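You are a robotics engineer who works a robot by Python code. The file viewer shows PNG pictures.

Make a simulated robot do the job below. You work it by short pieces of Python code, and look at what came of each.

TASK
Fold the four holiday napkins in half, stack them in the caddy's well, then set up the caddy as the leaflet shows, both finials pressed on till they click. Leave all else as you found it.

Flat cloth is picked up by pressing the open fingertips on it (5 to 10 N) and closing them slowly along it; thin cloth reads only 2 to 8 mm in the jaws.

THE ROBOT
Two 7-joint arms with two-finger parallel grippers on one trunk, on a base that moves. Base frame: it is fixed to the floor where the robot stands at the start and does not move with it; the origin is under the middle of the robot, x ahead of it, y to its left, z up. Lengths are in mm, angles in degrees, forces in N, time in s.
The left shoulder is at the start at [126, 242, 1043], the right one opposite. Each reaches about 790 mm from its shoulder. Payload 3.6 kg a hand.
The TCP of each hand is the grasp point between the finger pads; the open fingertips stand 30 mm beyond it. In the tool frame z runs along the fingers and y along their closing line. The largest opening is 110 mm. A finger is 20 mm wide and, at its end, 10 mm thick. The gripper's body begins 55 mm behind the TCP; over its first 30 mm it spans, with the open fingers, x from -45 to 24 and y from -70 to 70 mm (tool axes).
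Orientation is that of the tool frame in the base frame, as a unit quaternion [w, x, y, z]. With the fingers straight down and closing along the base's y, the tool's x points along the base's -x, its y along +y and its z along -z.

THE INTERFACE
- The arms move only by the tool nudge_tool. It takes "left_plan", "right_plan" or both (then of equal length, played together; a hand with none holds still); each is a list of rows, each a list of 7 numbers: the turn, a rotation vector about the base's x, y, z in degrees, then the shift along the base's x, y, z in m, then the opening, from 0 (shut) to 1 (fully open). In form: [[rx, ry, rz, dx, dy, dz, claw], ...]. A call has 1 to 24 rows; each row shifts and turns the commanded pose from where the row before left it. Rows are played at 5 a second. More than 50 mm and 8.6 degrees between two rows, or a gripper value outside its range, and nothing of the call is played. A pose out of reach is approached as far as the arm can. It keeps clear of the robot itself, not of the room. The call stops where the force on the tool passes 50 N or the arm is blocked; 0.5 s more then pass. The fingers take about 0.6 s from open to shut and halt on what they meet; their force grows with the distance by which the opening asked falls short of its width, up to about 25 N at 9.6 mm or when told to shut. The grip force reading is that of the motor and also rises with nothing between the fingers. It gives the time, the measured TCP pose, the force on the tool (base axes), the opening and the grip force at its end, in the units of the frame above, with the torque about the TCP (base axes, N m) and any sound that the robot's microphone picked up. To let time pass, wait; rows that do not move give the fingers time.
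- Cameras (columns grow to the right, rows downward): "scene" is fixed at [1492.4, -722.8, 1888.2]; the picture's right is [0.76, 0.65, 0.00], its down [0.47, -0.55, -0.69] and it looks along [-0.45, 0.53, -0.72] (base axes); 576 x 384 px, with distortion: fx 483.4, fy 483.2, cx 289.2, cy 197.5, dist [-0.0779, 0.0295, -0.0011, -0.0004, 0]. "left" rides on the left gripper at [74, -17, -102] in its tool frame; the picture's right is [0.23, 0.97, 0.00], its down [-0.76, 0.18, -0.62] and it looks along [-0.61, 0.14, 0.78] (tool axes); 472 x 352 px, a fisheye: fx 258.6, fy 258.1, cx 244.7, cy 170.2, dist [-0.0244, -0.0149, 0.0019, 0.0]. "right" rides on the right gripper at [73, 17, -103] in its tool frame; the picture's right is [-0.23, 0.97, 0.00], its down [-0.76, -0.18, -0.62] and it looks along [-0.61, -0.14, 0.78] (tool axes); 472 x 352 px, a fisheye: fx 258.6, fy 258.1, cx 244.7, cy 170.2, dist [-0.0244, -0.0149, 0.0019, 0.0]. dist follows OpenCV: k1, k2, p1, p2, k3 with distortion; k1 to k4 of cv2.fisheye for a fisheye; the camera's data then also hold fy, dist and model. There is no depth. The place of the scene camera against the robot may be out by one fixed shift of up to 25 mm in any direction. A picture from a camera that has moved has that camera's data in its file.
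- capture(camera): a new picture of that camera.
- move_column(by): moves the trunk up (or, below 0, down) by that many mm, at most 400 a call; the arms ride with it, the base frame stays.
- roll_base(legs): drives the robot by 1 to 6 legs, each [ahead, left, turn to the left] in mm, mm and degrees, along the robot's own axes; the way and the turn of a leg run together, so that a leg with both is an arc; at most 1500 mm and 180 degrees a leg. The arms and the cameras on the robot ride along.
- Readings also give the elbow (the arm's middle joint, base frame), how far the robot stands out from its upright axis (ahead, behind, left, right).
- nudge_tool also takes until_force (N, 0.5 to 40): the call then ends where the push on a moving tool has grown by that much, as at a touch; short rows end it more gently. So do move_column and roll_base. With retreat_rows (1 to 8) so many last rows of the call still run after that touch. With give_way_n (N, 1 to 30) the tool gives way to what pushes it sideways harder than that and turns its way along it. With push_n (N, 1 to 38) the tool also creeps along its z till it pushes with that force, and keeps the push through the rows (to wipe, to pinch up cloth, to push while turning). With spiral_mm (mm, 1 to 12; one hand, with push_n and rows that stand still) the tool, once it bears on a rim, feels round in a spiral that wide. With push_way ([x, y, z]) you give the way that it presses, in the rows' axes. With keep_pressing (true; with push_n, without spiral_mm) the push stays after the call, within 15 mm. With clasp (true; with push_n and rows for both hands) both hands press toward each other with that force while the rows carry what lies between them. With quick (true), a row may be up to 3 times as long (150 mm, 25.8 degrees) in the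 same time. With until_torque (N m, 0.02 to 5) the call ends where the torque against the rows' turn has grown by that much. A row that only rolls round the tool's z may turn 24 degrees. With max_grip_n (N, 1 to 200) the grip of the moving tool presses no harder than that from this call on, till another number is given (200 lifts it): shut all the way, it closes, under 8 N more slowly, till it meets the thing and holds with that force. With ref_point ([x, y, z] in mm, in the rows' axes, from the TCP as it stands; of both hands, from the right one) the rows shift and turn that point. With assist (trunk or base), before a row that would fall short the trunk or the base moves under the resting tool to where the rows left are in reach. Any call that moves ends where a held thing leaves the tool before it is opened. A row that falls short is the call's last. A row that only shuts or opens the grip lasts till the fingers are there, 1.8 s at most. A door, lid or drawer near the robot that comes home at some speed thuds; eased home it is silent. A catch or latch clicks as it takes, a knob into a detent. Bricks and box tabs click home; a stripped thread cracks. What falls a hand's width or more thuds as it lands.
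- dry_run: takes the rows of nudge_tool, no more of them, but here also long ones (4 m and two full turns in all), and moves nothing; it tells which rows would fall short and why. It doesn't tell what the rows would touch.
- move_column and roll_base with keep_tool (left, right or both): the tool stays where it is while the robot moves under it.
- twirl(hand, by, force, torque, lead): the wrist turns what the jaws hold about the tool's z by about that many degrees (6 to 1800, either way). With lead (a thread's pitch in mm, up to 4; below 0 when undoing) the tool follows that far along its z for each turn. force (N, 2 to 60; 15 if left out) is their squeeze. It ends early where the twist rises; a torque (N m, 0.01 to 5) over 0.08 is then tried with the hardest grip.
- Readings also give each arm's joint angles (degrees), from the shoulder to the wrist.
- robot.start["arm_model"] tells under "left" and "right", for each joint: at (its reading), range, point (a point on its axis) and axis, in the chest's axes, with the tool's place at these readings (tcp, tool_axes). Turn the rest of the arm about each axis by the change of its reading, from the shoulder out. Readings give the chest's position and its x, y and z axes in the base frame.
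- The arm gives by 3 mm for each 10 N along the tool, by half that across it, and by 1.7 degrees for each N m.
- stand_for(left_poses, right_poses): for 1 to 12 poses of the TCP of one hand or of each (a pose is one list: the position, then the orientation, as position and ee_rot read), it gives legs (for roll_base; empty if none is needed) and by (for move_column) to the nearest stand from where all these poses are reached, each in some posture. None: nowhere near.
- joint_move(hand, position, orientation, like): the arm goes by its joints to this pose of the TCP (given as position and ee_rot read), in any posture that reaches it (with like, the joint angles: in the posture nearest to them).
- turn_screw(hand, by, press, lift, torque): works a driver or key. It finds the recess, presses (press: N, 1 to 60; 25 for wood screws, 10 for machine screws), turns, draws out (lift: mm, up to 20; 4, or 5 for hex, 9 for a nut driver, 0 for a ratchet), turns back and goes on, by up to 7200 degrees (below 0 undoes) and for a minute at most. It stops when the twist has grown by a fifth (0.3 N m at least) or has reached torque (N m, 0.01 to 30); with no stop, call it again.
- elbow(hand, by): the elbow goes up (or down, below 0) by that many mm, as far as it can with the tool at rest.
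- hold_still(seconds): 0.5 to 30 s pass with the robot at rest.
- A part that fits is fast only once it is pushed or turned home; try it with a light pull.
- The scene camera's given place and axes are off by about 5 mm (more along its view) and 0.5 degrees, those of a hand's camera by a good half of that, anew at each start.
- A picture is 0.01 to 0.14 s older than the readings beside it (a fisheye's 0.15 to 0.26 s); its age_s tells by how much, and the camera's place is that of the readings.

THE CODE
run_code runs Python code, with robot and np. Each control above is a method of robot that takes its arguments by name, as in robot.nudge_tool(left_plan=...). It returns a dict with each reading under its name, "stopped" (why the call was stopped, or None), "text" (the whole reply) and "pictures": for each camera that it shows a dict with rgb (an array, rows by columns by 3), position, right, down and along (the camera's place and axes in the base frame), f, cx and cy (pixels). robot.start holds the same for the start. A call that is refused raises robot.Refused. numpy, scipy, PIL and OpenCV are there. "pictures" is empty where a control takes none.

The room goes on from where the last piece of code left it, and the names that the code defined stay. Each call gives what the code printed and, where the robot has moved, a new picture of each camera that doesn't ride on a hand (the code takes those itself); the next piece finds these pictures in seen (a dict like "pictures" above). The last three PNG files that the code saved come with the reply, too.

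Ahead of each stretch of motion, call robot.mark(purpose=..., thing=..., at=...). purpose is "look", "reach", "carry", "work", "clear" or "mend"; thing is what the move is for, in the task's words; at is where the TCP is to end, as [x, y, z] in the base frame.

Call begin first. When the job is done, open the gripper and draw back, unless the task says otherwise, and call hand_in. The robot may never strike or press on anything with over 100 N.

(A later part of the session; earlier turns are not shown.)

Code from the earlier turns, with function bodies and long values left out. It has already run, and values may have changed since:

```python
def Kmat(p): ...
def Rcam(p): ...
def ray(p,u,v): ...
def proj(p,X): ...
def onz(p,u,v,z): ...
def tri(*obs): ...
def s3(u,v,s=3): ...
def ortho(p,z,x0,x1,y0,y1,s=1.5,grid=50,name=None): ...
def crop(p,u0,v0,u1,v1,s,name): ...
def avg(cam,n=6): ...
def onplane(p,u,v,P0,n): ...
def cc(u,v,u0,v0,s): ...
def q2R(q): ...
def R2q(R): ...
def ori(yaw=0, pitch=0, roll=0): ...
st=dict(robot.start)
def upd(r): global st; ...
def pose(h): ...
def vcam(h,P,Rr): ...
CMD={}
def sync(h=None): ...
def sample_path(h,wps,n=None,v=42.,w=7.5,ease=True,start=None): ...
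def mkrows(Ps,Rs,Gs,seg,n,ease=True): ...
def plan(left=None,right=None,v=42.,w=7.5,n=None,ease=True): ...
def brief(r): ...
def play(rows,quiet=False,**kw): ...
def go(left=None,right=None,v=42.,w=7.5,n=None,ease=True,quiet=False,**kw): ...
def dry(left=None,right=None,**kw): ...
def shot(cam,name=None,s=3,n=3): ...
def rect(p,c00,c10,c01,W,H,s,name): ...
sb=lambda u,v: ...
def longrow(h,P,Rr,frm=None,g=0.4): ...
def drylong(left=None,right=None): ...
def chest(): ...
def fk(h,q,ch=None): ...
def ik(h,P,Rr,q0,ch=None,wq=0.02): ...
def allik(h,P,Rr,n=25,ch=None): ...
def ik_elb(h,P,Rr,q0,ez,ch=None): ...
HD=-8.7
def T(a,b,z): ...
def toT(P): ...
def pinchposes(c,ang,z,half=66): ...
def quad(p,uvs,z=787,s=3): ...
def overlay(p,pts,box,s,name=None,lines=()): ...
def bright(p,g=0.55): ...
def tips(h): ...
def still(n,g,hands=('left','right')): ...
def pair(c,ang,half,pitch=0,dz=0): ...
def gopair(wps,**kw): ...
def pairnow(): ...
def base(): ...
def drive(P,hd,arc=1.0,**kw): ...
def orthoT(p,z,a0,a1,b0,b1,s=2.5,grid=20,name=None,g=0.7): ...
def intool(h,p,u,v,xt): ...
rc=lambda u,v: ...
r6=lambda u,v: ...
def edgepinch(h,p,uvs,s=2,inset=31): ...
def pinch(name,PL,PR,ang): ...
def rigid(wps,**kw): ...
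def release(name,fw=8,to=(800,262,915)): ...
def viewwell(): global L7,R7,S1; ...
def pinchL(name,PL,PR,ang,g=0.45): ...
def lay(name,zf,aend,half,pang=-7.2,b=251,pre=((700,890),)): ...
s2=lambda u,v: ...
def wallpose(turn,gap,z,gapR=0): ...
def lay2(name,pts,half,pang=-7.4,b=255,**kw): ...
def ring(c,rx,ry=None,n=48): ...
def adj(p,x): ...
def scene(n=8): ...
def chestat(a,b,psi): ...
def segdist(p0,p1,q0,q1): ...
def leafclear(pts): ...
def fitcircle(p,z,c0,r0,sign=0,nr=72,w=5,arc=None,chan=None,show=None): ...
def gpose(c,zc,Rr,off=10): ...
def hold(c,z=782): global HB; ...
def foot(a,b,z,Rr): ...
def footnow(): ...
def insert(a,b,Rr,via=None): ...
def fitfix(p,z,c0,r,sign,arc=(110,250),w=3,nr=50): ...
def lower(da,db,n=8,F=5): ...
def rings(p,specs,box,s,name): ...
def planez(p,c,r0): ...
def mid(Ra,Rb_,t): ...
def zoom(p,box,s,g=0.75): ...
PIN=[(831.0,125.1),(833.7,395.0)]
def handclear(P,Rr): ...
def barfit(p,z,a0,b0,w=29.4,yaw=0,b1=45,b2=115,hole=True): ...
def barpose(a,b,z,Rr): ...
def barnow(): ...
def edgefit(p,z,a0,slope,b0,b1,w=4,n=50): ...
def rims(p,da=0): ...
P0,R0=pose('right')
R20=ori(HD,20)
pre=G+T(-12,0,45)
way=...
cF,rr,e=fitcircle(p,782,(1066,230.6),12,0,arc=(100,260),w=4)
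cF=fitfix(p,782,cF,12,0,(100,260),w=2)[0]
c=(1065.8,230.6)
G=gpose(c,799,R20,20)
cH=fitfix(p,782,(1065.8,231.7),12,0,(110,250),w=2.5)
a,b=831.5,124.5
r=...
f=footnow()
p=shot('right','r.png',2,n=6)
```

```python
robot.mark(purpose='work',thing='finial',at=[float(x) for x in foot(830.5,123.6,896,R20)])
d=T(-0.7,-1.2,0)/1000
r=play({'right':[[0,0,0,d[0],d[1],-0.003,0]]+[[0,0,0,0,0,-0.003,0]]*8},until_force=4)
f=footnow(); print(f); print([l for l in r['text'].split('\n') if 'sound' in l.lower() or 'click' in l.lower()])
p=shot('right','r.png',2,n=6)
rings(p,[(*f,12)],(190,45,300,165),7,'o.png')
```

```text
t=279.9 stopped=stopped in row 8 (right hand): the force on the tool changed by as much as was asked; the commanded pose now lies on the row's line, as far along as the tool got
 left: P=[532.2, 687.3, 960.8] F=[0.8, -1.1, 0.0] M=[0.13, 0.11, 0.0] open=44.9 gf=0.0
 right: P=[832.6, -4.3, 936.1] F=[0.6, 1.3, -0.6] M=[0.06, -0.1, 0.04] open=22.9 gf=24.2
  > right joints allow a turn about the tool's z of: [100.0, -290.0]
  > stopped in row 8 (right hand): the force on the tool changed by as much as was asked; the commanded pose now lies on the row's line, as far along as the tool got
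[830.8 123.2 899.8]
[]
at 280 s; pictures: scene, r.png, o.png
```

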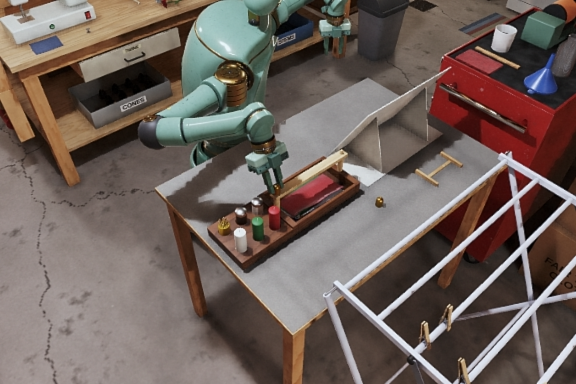

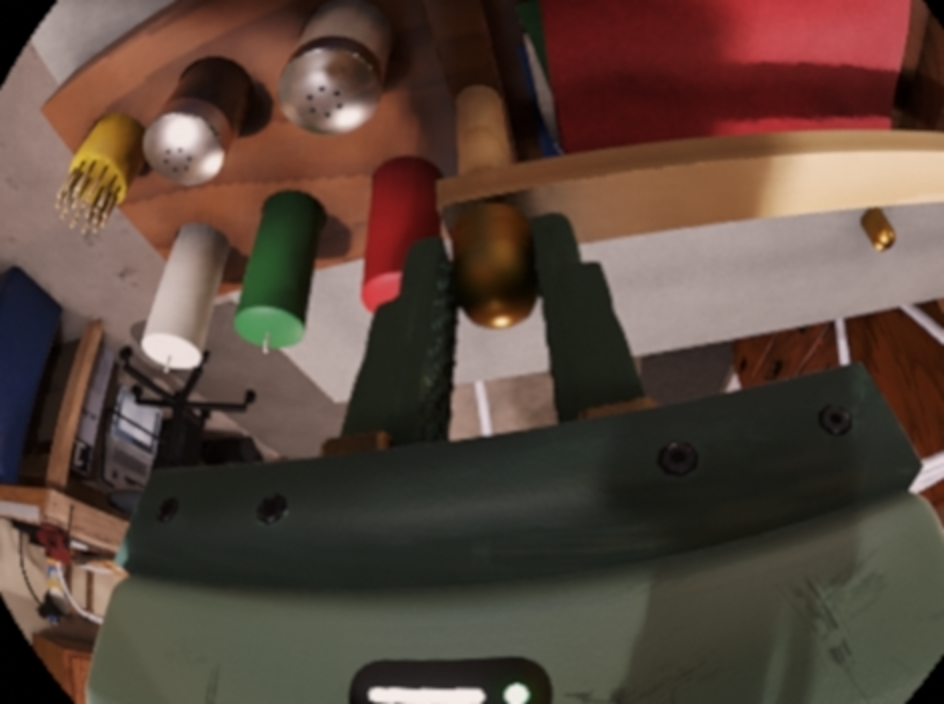

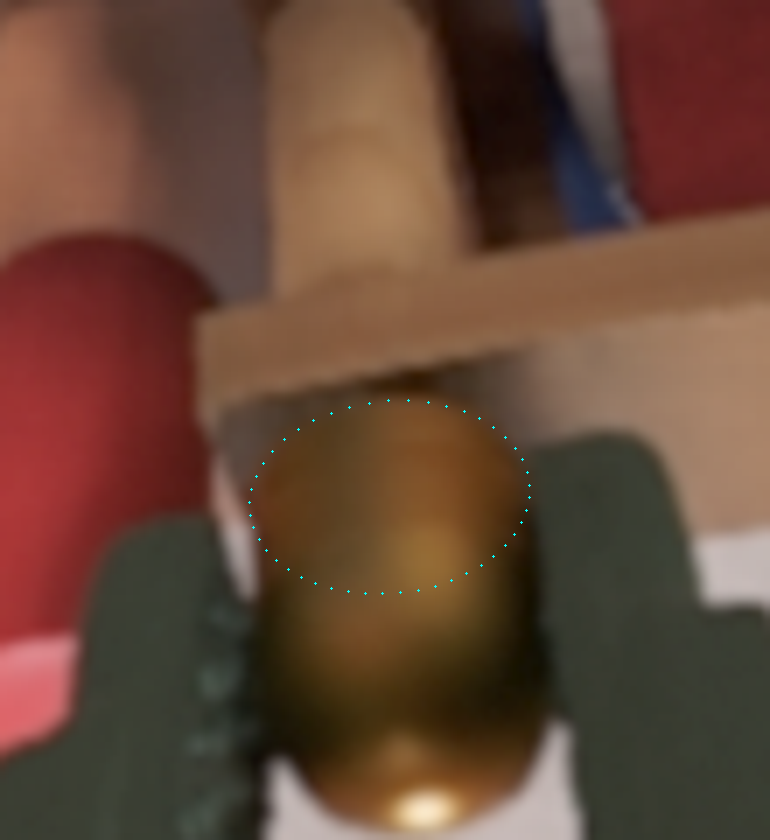

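```python
sync('right')
r=play({'right':[[0,0,0,0.0002,0.0002,-0.0015,0]]+[[0,0,0,0,0,-0.0015,0]]*9},until_force=22)
print(r['text'][-900:])
f=footnow(); print(f)
p=shot('right','r.png',2,n=6)
rings(p,[(*f,12)],(190,45,300,165),7,'o.png')
```

```text
t=282.1 stopped=None
 left: P=[530.8, 687.9, 960.8] F=[0.9, -0.7, 0.3] M=[0.09, 0.12, 0.0] open=44.9 gf=0.0
 right: P=[832.1, -3.9, 929.6] F=[2.9, 1.2, 20.7] M=[0.03, -0.34, 0.07] open=23.0 gf=25.1
  > right joints allow a turn about the tool's z of: [100.0, -290.0]
  > heard: snap
9, 960.8]
left_ee_rot: [0.002, 0.349, 0.937, 0.001]
left_ft_force: [0.9, -0.7, 0.3]
left_moment: [0.09, 0.12, 0.0]
left_opening: 44.9
left_gripper_force: 0.0
left_joint angles: [119.1, 58.1, -78.6, 133.2, 153.6, -126.0, 52.1]
left_elbow: [324.9, 879.0, 1087.2]
right_position: [832.1, -3.9, 929.6]
right_ee_rot: [0.182, 0.073, 0.981, -0.015]
right_ft_force: [2.9, 1.2, 20.7]
right_moment: [0.03, -0.34, 0.07]
right_opening: 23.0
right_gripper_force: 25.1
right_joint angles: [104.0, 121.2, -73.7, 133.4, 116.5, -102.9, 82.3]
right_elbow: [536.1, -164.1, 1059.0]
right joints allow a turn about the tool's z of: [100.0, -290.0]
trunk travel left (down, up): [-161.0, 602.0]
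robot x, y, heading: [291.3, 299.0, 29.4]
stands out: [460.0, 290.0, 560.0, 580.0]
chest position: [384.5, 351.7, 1048.3]
chest axes: [[0.8351, 0.4625, -0.2979], [-0.4849, 0.8746, -0.0014], [0.2599, 0.1456, 0.9546]]
heard: snap
[830.9 123.5 893.4]
at 282 s; pictures: scene, r.png, o.png
```

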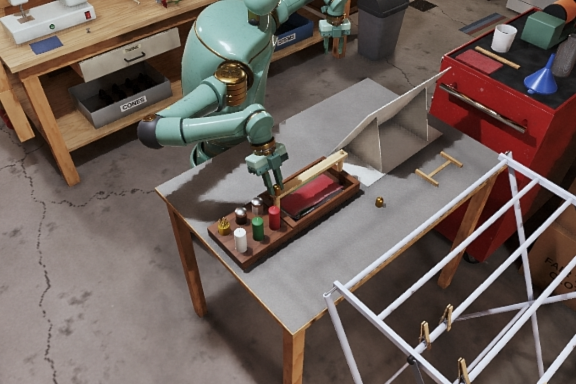

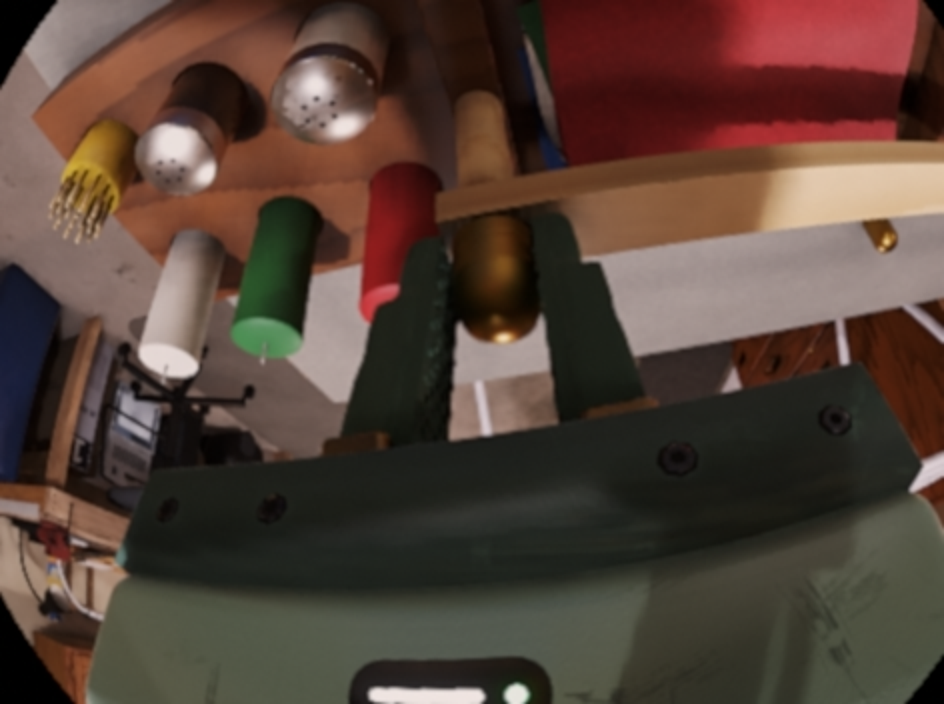

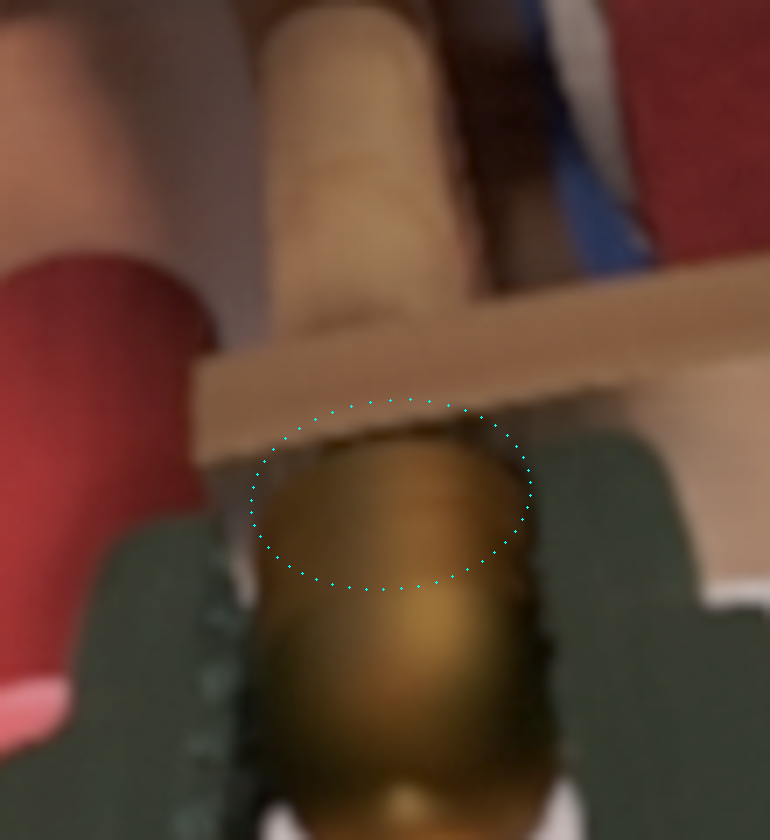

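```python
r=play({'right':[[0,0,0,0,0,0.004,0],[0,0,0,0,0,0.004,0],[0,0,0,0,0,0.0015,0],[0,0,0,0,0,0,0],[0,0,0,0,0,0,0]]})
print(footnow(),st.get('right_mean force'))
p=shot('right','r.png',2,n=4)
```

```text
t=283.2 stopped=None
 left: P=[532.0, 687.0, 960.8] F=[0.7, -0.6, 0.2] M=[0.07, 0.09, 0.0] open=44.9 gf=0.0
 right: P=[832.4, -3.9, 929.8] F=[-0.3, 2.1, -2.8] M=[0.04, -0.15, 0.06] open=22.9 gf=24.6
  > right joints allow a turn about the tool's z of: [100.0, -290.0]
[830.6 123.6 893.5] [-0.07, 1.89, -2.66]
at 283 s; pictures: scene, r.png
```

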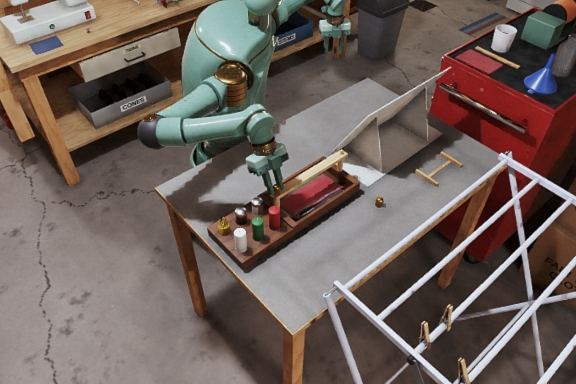

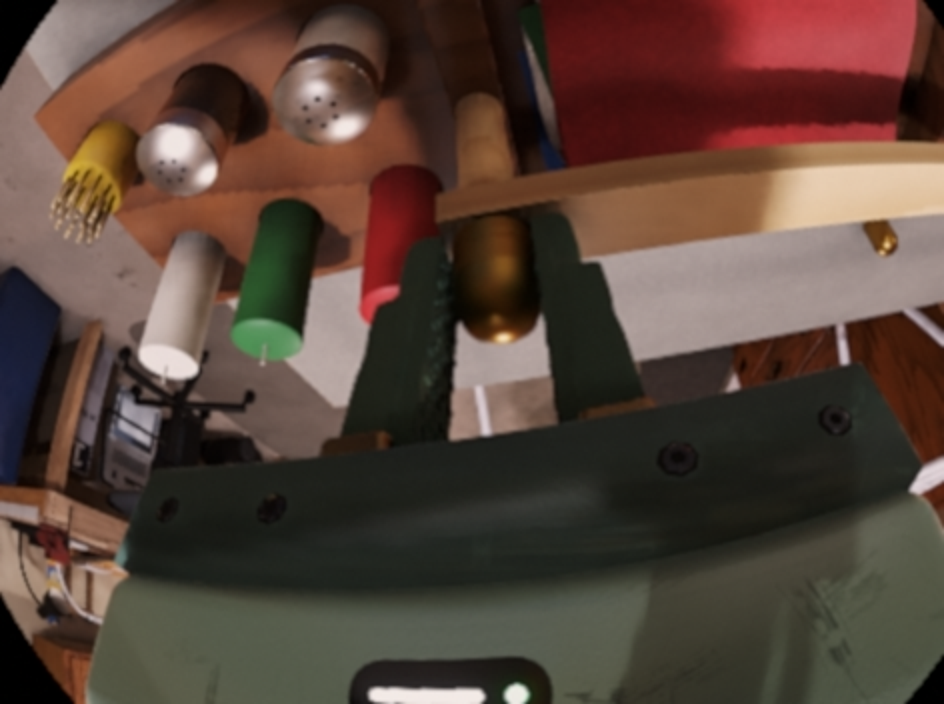

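```python
sync('right'); P0,R0=pose('right')
R90=ori(HD+90,25)
G=gpose((997.5,407),799.5,R90,20); pre=G+T(0,-12,45)
way=[(P0+T(0,0,42),R20),(T(880,175,975),mid(R20,R90,0.25)),(T(965,290,935),mid(R20,R90,0.7)),(pre+T(-3,-20,16),R90),(pre,R90)]
dr=drylong(None,way+[(G,R90),(G+T(0,-10,100),R90),(gpose((890,370),960,R90,20),R90),(gpose(PIN[1],945,R90,20),R90),(gpose(PIN[1],910,R90,20),R90)]); print(dr)
print([handclear(*w) for w in way])
if 'every row' in dr:
    robot.mark(purpose='clear',thing='finial',at=[float(x) for x in way[0][0]])
    r=play(still(2,[0.33,0.33],('right',)),quiet=True)
    robot.mark(purpose='reach',thing='second finial',at=[float(x) for x in pre])
    r=go(right=[(P,Rr,0.33 if i==0 else 0.38) for i,(P,Rr) in enumerate(way)],v=30,w=7)
    print(st['right_joint angles'])
    p=shot('right','r.png',2,n=5)
    cF=fitfix(p,782,(997.5,407),12,0,(190,350),w=6)[0]; print(cF,fitcircle(p,782,cF,12,0,arc=(190,350),w=2.5))
    rings(p,[(*cF,782,12),(*cF,802,12),(*cF,808,10.4)],(205,45,285,135),8,'o.png')
```

```text
every row is in reach
[(245, 944), (189, 947), (109, 908), (98, 851), (93, 835)]
t=288.2 stopped=None
 left: P=[532.0, 686.9, 960.6] F=[0.6, -0.8, 0.0] M=[0.07, 0.08, 0.02] open=44.9 gf=0.1
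 right: P=[1044.5, 230.9, 862.8] F=[-0.5, -0.1, -0.3] M=[0.01, -0.06, -0.02] open=39.9 gf=0.1
  > right joints allow a turn about the tool's z of: [200.0, -160.0]
[95.2, 63.6, -72.7, 74.9, 126.7, -90.9, -16.5]
[998.4 404.9] (array([999.3, 406.8]), np.float64(13.697983758219669), np.float64(0.8085656796771258))
at 288 s; pictures: scene, r.png, o.png
```

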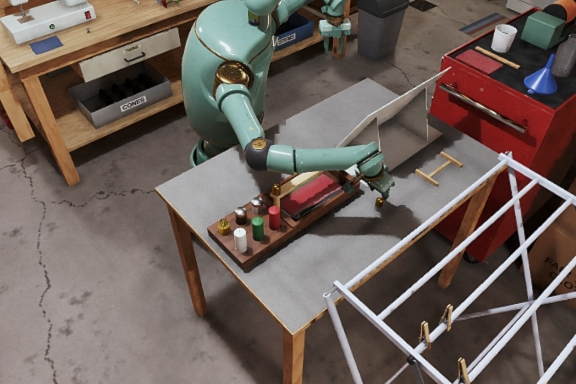

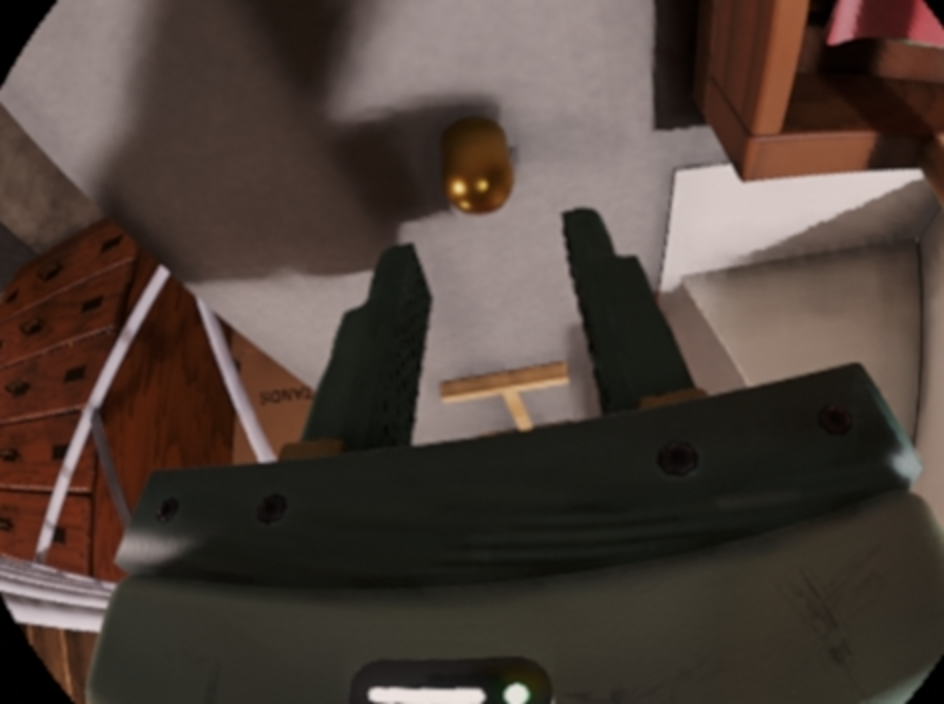

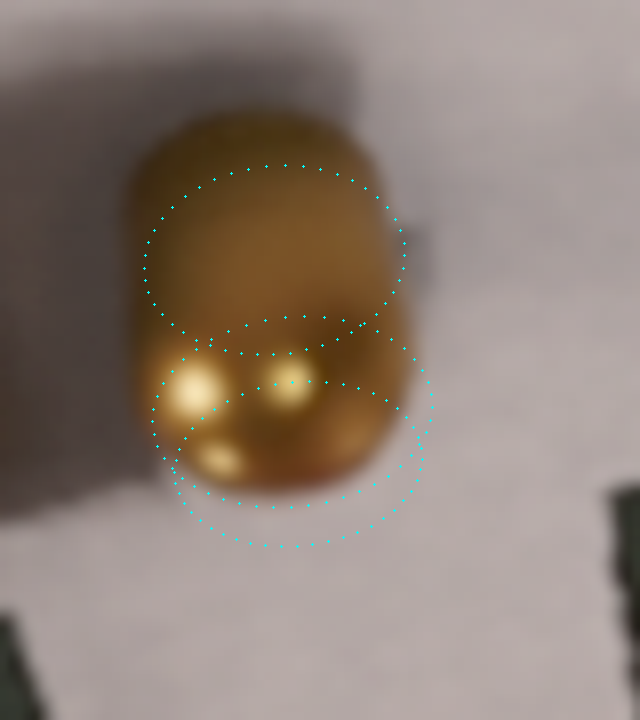

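```python
cF=fitfix(p,782,(999.5,398),12,0,(190,350),w=4)[0]; print(cF,fitcircle(p,782,cF,12,0,arc=(190,350),w=2.5))
rings(p,[(*cF,782,12),(*cF,802,12),(*cF,808,10.4)],(205,45,285,135),8,'o.png')
for z in (782,779): print(z,fitcircle(p,z,(cF[0],cF[1]+(782-z)*0.8),12,0,arc=(190,350),w=2.5))
```

```text
[998.7 397.9] (array([998.7, 397.4]), np.float64(11.728727358683088), np.float64(0.15133359497242724))
782 (array([998.7, 397.4]), np.float64(11.728727358683088), np.float64(0.15133359497242724))
779 (array([999. , 400.2]), np.float64(12.084962454127039), np.float64(0.14755660758898176))
at 288 s; pictures: o.png
```

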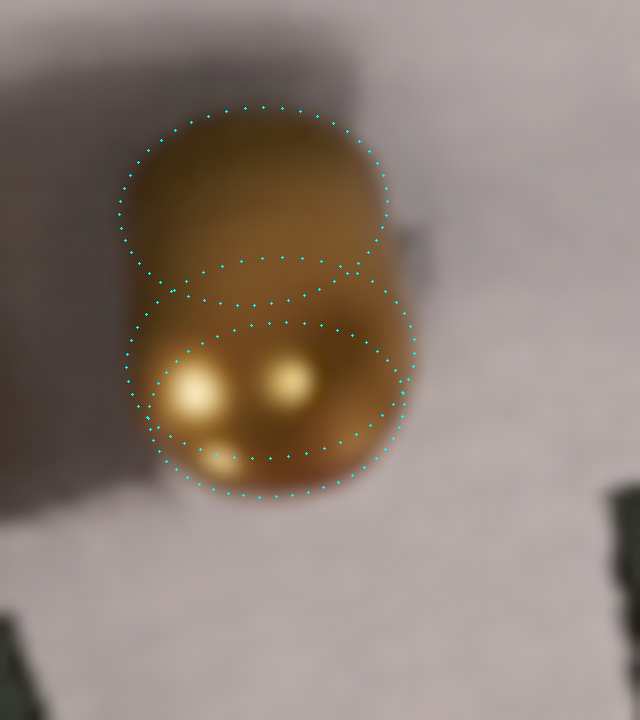

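```python
c=(1000.0,398.5)
G=gpose(c,799,R90,20)
robot.mark(purpose='reach',thing='second finial',at=[float(x) for x in G])
sync('right')
r=go(right=[(G+T(0,-2,14),R90,0.36)],v=14,quiet=True)
r=go(right=[(G,R90,0.34)],v=5,until_force=6,quiet=True); print(r['stopped'])
r=play(still(4,[0.26,0.18,0,0],('right',)))
p=shot('right',None,n=6); cH=fitfix(p,782,(998.6,398.5),12,0,(200,340),w=3.5); print(cH,toT(pose('right')[0]))
hold(cH[0])
rings(p,[(*cH[0],782,12),(*cH[0],802,12),(*cH[0],808,10.4)],(200,75,290,175),7,'o2.png')
a,b=834.5,392
way=[(foot(997,396,820,R90),R90),(foot(955,384,908,R90),R90),(foot(885,382,938,R90),R90),(foot(840,390,936,R90),R90),(foot(a,b,920,R90),R90)]
print([handclear(*w) for w in way])
robot.mark(purpose='carry',thing='second finial',at=[float(x) for x in foot(a,b,898,R90)])
sync('right')
r=go(right=[(P,Rr,0) for P,Rr in way],v=26)
f=footnow(); print(f,st['right_joint angles'])
p=shot('right','r.png',2,n=6)
orthoT(p,897.3,790,880,320,450,s=7,grid=10,name='o.png')
```

```text
None
t=291.9 stopped=None
 left: P=[531.9, 687.1, 960.4] F=[0.9, -0.8, -0.1] M=[0.08, 0.11, 0.01] open=44.9 gf=0.0
 right: P=[1047.7, 234.4, 817.6] F=[0.1, 0.4, 1.8] M=[-0.01, -0.04, -0.02] open=22.7 gf=24.9
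  > right joints allow a turn about the tool's z of: [200.0, -150.0]
(array([998.3, 398.1]), 0.18) [1000.2  390.2  817.6]
foot in tool [ 8.   1.8 35.6]
[(96, 828), (48, 916), (68, 946), (45, 944), (45, 928)]
t=294.9 stopped=None
 left: P=[532.0, 687.0, 960.5] F=[0.9, -0.8, 0.1] M=[0.08, 0.12, 0.02] open=44.9 gf=0.1
 right: P=[884.5, 253.2, 956.0] F=[-0.4, 0.1, -0.4] M=[-0.04, -0.05, -0.01] open=22.7 gf=24.1
  > right joints allow a turn about the tool's z of: [160.0, -190.0]
[834.  391.9 920.4] [106.5, 79.0, -72.0, 116.9, 133.0, -97.0, 16.8]
at 295 s; pictures: scene, o2.png, r.png, o.png
```

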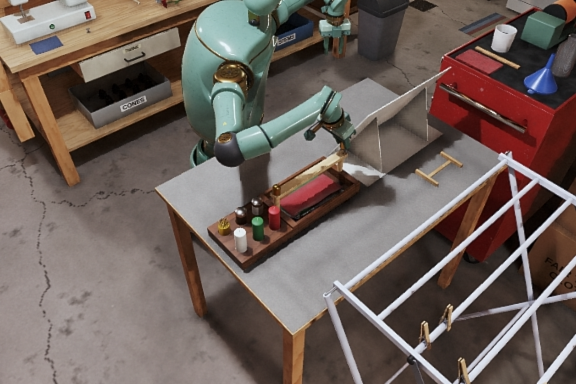

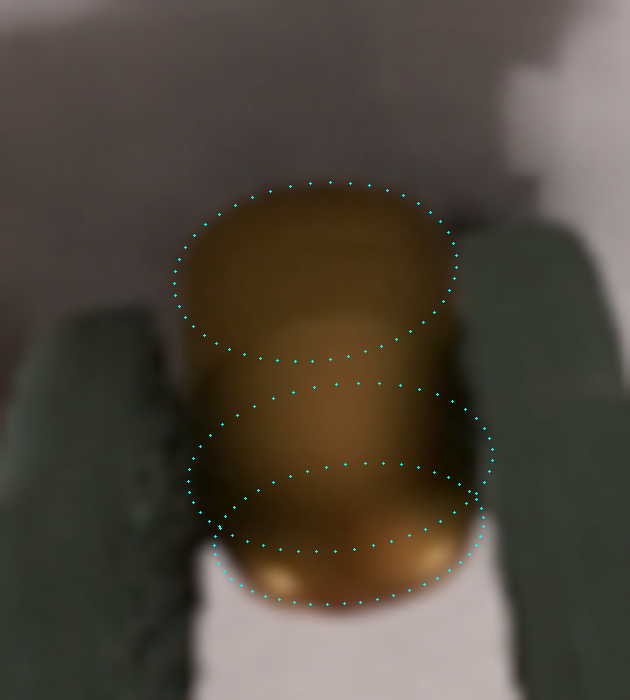

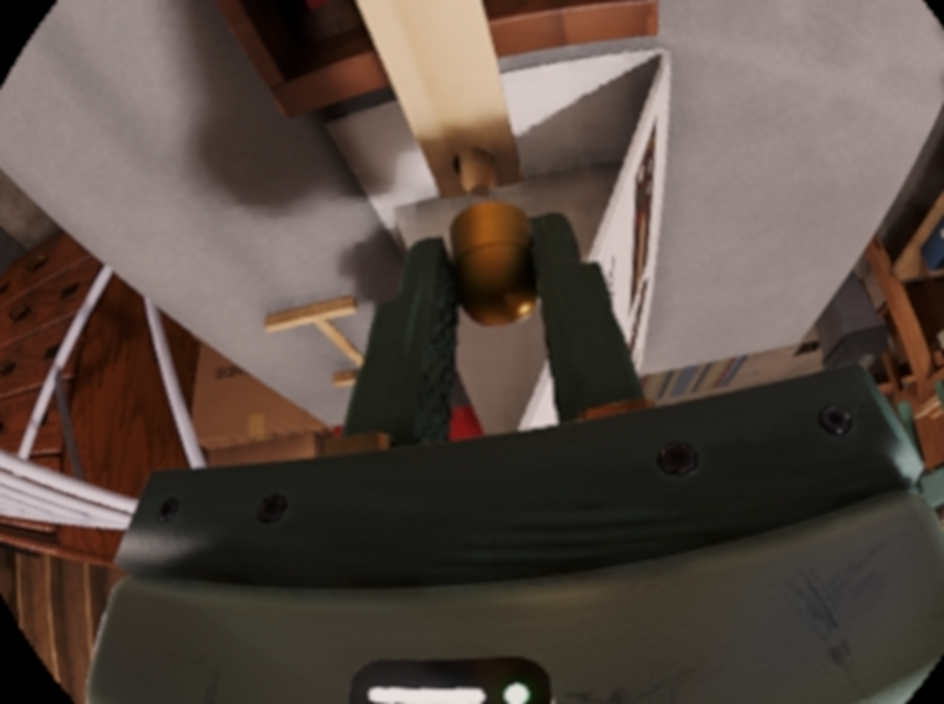

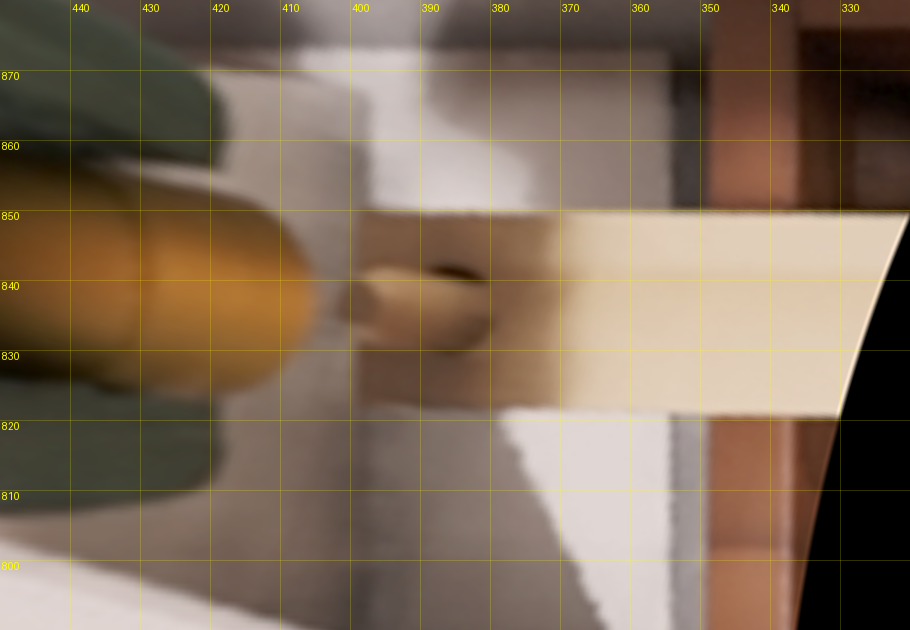

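```python
orthoT(p,825,730,940,340,430,s=4.5,grid=10,name='o.png')
zoom(p,(215,60,275,115),12).save('o2.png')
print(toT(p['position']))
for z in (899,897.3,895.5,894):
    k=(1018-z)/120.7
    e1=edgefit(p,z,819+2.4*k-0.011*250,0.011,276+55*k,276+100*k,w=2.5); e2=edgefit(p,z,819+30.8*k-0.011*250,0.011,276+55*k,276+100*k,w=2.5)
    print(z,round(e2[0]-e1[0]+235*(e2[1]-e1[1]),2))
```

```text
[ 818.9  273.9 1018. ]
899 28.13
897.3 28.58
895.5 29.06
894 29.45
at 295 s; pictures: o.png, o2.png
```

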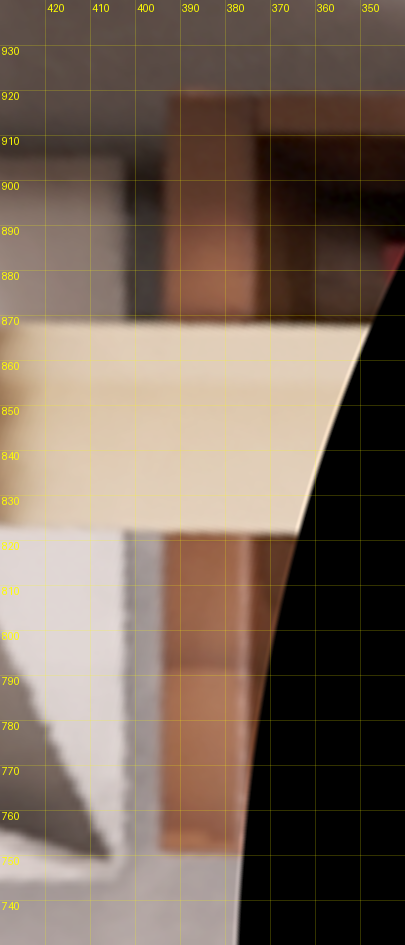

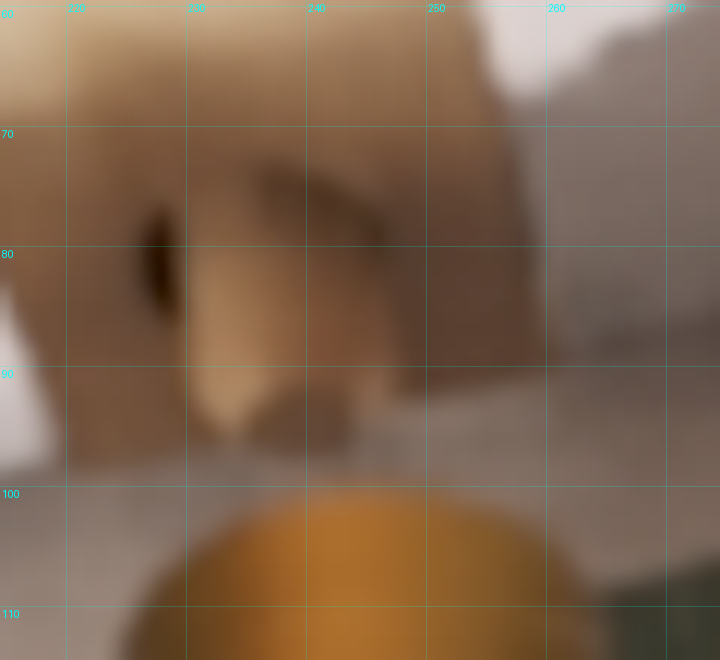

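```python
print(toT(onz(p,239.5,95.3,909.6)),toT(onz(p,237,80.7,895.3)),fitfix(p,f[2],f[:2],12,0,(200,340),w=2))
robot.mark(purpose='work',thing='second finial',at=[float(x) for x in foot(834.8,386.4,895,R90)])
d=T(834.8-f[0],386.4-f[1],0)/1000
r=play({'right':[[0,0,0,d[0]*0.6,d[1]*0.6,-0.002,0],[0,0,0,d[0]*0.4,d[1]*0.4,-0.003,0]]+[[0,0,0,0,0,-0.003,0]]*8},until_force=4)
f=footnow(); print(f)
p=shot('right','r.png',2,n=6)
rings(p,[(*f,12)],(190,45,300,165),7,'o.png')
```

```text
[835.1 386.6 909.6] [835.6 387.5 895.3] (array([834.2, 392.2]), 0.13)
t=296.4 stopped=stopped in row 5 (right hand): the force on the tool changed by as much as was asked; the commanded pose now lies on the row's line, as far along as the tool got
 left: P=[531.8, 687.0, 960.6] F=[0.6, -0.9, 0.2] M=[0.11, 0.07, 0.0] open=44.9 gf=0.1
 right: P=[884.8, 247.2, 947.9] F=[-0.5, -0.2, -0.3] M=[0.01, -0.06, -0.01] open=22.7 gf=24.9
  > right joints allow a turn about the tool's z of: [160.0, -190.0]
  > stopped in row 5 (right hand): the force on the tool changed by as much as was asked; the commanded pose now lies on the row's line, as far along as the tool got
[835.2 386.  912.3]
at 296 s; pictures: scene, r.png, o.png
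```

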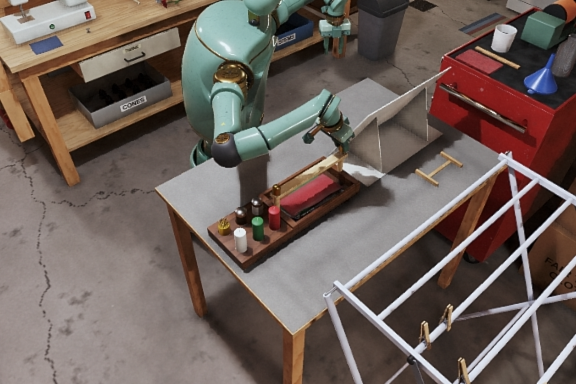

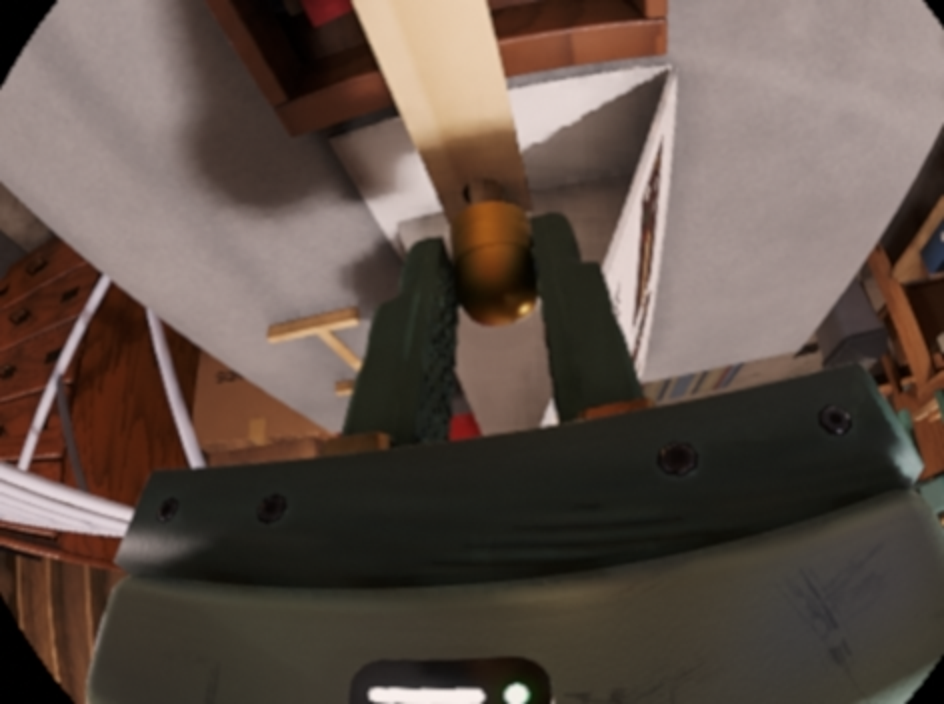

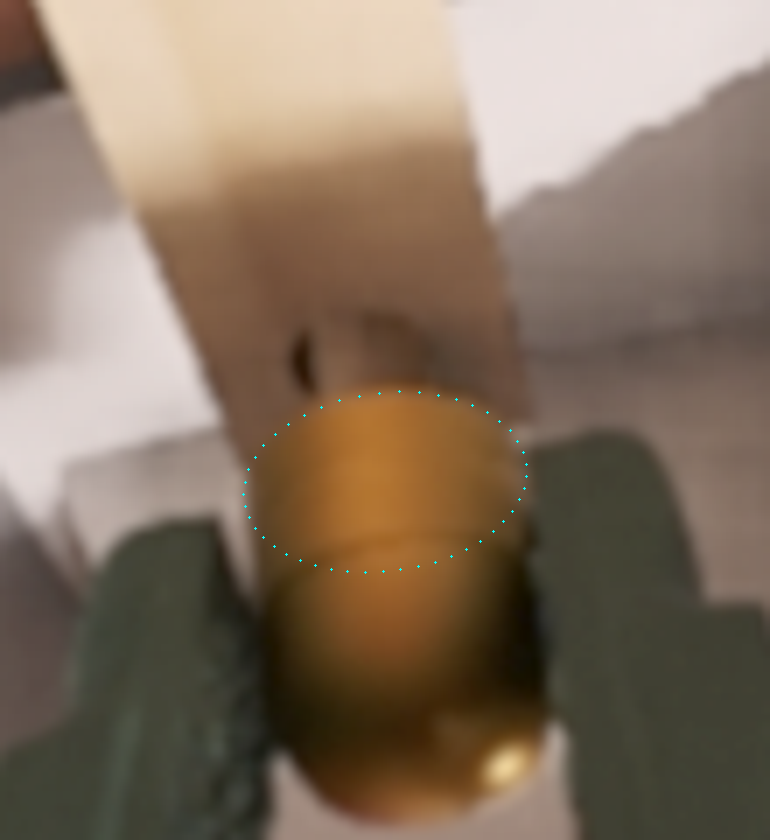

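```python
p=shot('right',None,n=10)
zb=f[2]-13.7
print('foot',fitfix(p,f[2],f[:2],12,0,(200,340),w=2))
print('hole',toT(onz(p,240.9,96.2,zb)),fitfix(p,zb,(835,383.5),6.1,1,(200,360),w=2))
orthoT(p,zb,815,855,365,410,s=16,grid=5,name='o.png',g=0.6)
```

```text
foot (array([835.2, 385.6]), 0.23)
hole [835.8 384.5 898.6] (array([835.7, 383.6]), 0.18)
at 296 s; pictures: o.png
```

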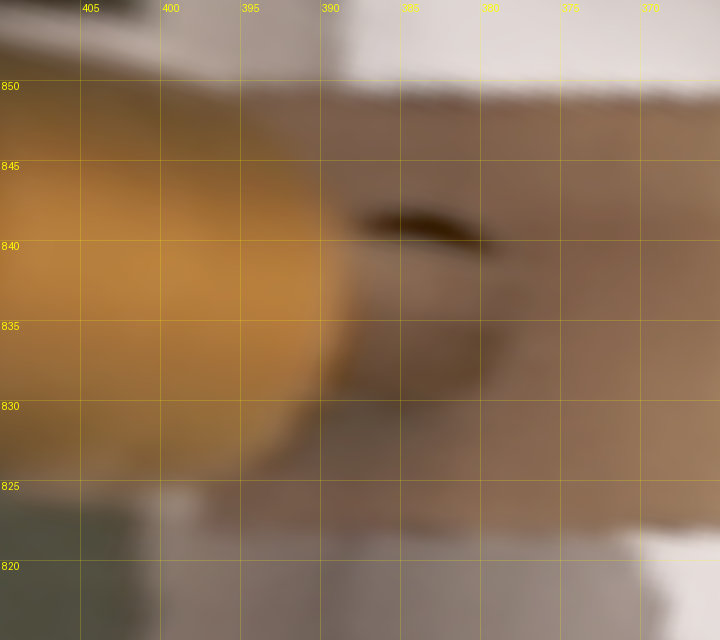

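```python
sync('right')
d=T(-0.4,-2.4,0)/1000
r=play({'right':[[0,0,0,d[0],d[1],0.0004,0],[0,0,0,0,0,0,0]]+[[0,0,0,0,0,-0.003,0]]*6},until_force=4)
f=footnow(); print(f)
p=shot('right','r.png',2,n=6)
rings(p,[(*f,12)],(190,45,300,165),7,'o.png')
```

```text
t=297.9 stopped=stopped in row 5 (right hand): the force on the tool changed by as much as was asked; the commanded pose now lies on the row's line, as far along as the tool got
 left: P=[532.0, 687.0, 960.5] F=[0.7, -0.8, 0.2] M=[0.09, 0.08, 0.0] open=44.9 gf=0.1
 right: P=[884.4, 245.8, 945.4] F=[-0.5, 0.0, -0.7] M=[-0.02, -0.06, -0.02] open=22.7 gf=25.1
  > right joints allow a turn about the tool's z of: [160.0, -190.0]
  > stopped in row 5 (right hand): the force on the tool changed by as much as was asked; the commanded pose now lies on the row's line, as far along as the tool got
[835.  384.6 909.8]
at 298 s; pictures: scene, r.png, o.png
```

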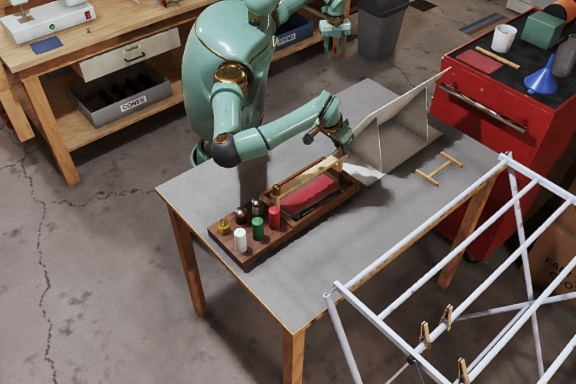

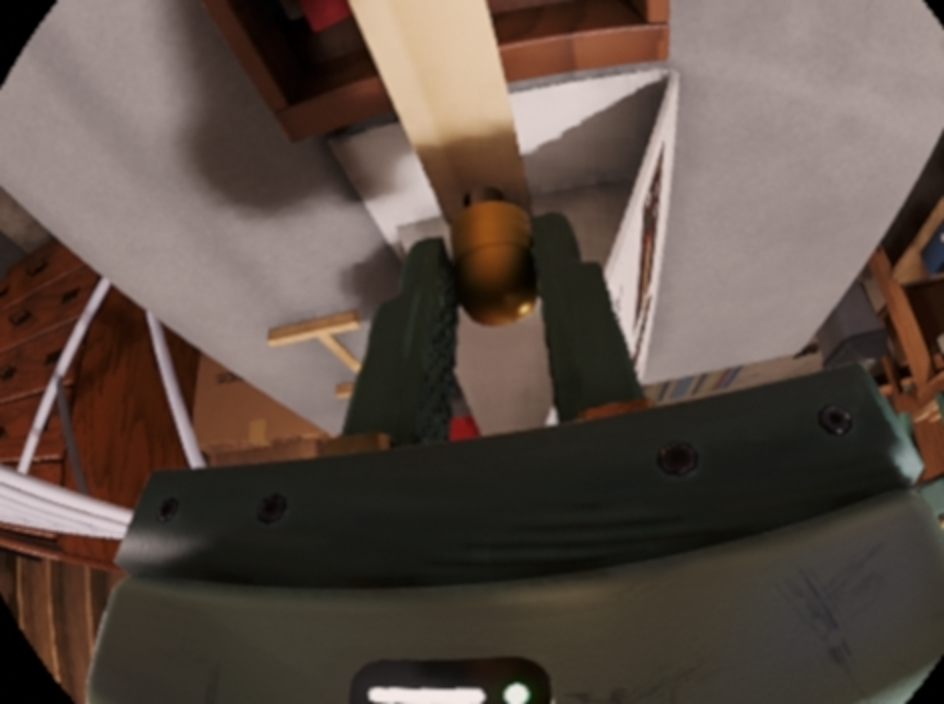

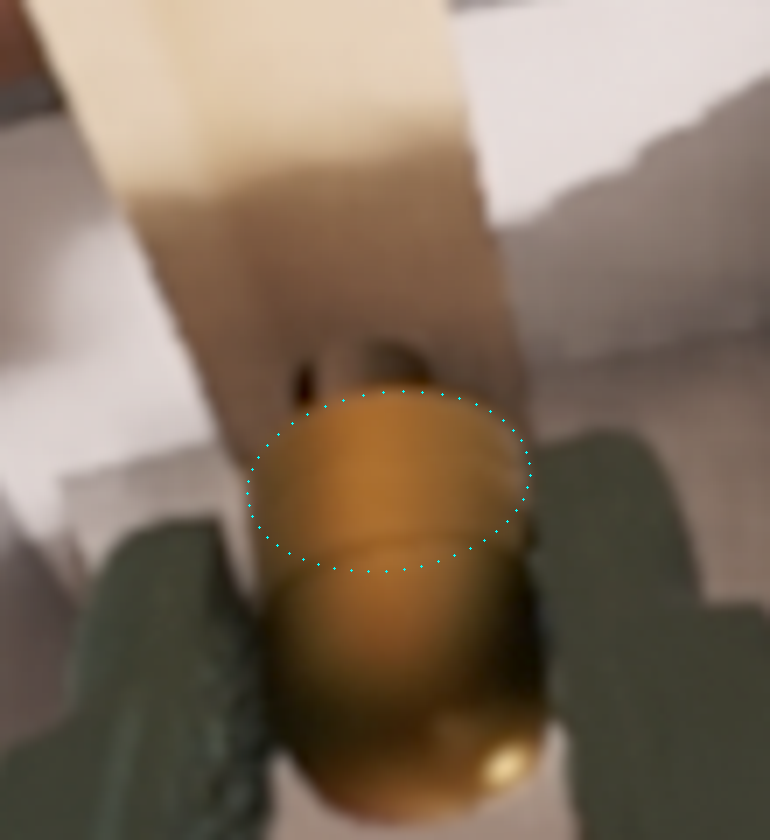

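```python
print('foot',fitfix(p,f[2],f[:2],12,0,(200,340),w=2),'hole',fitfix(p,zb,(835.5,383.5),6.1,1,(200,360),w=2))
d=T(0,-1.3,0)/1000
r=play({'right':[[0,0,0,d[0],d[1],0.0,0],[0,0,0,0,0,-0.001,0]]+[[0,0,0,0,0,-0.0025,0]]*6},until_force=6)
f=footnow(); print(f)
p=shot('right','r.png',2,n=6)
```

```text
foot (array([835.5, 384.1]), 0.19) hole (array([836.1, 383.4]), 0.21)
t=300.0 stopped=stopped in row 8 (right hand): the force on the tool changed by as much as was asked; the commanded pose now lies on the row's line, as far along as the tool got
 left: P=[531.8, 687.0, 960.5] F=[0.5, -0.7, -0.1] M=[0.08, 0.06, 0.0] open=44.9 gf=0.0
 right: P=[884.0, 244.2, 936.0] F=[-0.3, 0.6, 1.8] M=[0.01, -0.05, -0.01] open=22.7 gf=24.7
  > right joints allow a turn about the tool's z of: [160.0, -190.0]
  > stopped in row 8 (right hand): the force on the tool changed by as much as was asked; the commanded pose now lies on the row's line, as far along as the tool got
[835.  383.2 900.5]
at 300 s; pictures: scene, r.png
```

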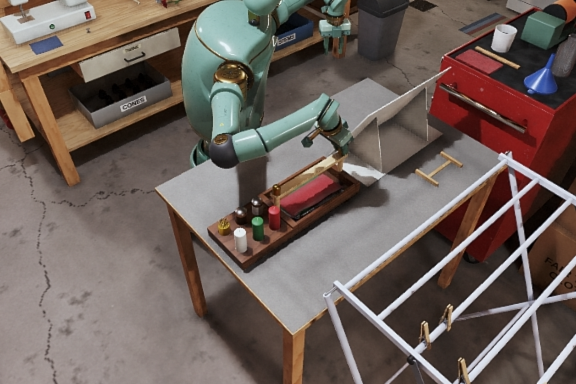

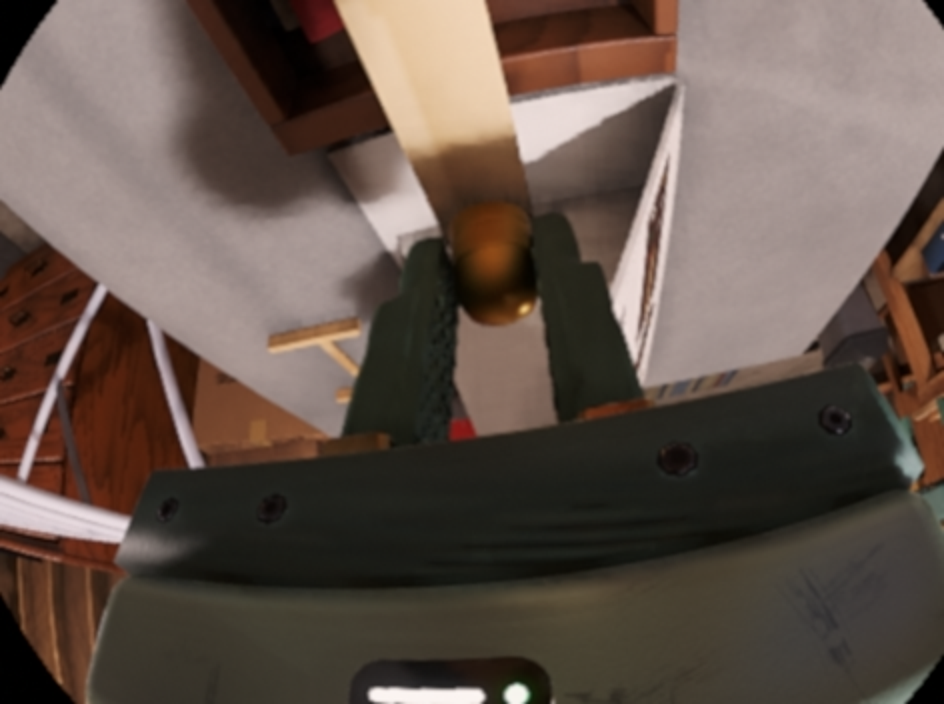

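```python
z0=CMD['right'][0][2]
r=play({'right':[[0,0,0,0,0,-0.0015,0]]*9},until_force=22)
f=footnow(); print(f)
p=shot('right','r.png',2,n=6)
```

```text
t=302.1 stopped=None
 left: P=[531.1, 687.0, 960.6] F=[0.8, -0.8, 0.0] M=[0.08, 0.1, 0.0] open=44.9 gf=0.1
 right: P=[883.6, 244.1, 930.2] F=[1.7, 0.9, 17.3] M=[0.24, -0.11, -0.08] open=22.9 gf=24.5
  > right joints allow a turn about the tool's z of: [160.0, -180.0]
  > heard: snap
[834.8 383.2 894.7]
at 302 s; pictures: scene, r.png
```

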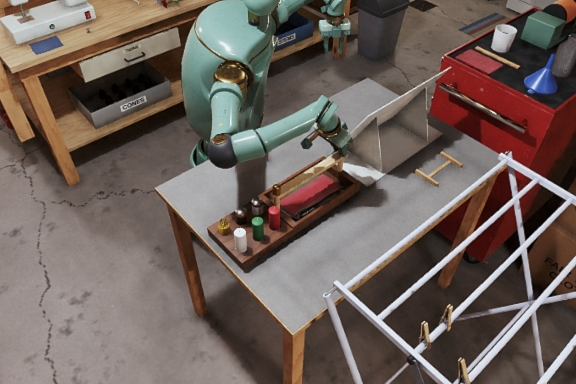

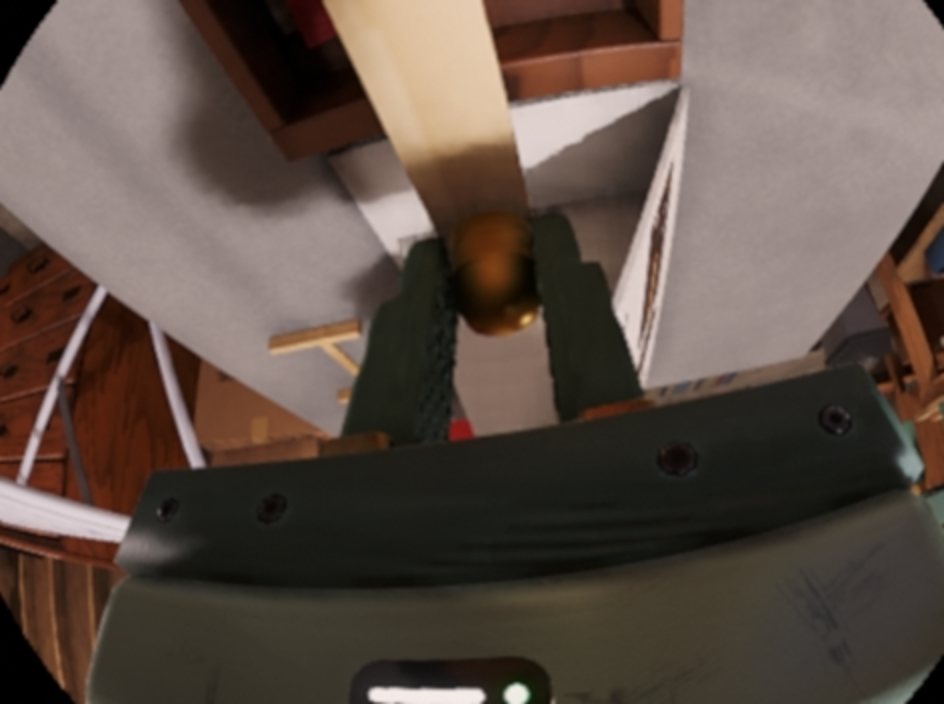

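```python
r=play({'right':[[0,0,0,0,0,0.004,0],[0,0,0,0,0,0.003,0],[0,0,0,0,0,0.0015,0],[0,0,0,0,0,0,0],[0,0,0,0,0,0,0]]})
print(footnow(),st.get('right_mean force'))
p=shot('right','r.png',2,n=4)
```

```text
t=303.2 stopped=None
 left: P=[531.9, 687.0, 961.1] F=[1.0, -0.9, 0.0] M=[0.1, 0.13, 0.0] open=44.9 gf=0.2
 right: P=[883.8, 244.3, 930.4] F=[-2.4, -0.4, -1.9] M=[0.02, -0.1, -0.03] open=22.7 gf=24.8
  > right joints allow a turn about the tool's z of: [160.0, -190.0]
[834.8 383.  894.8] [-2.32, -0.28, -1.5]
at 303 s; pictures: scene, r.png
```

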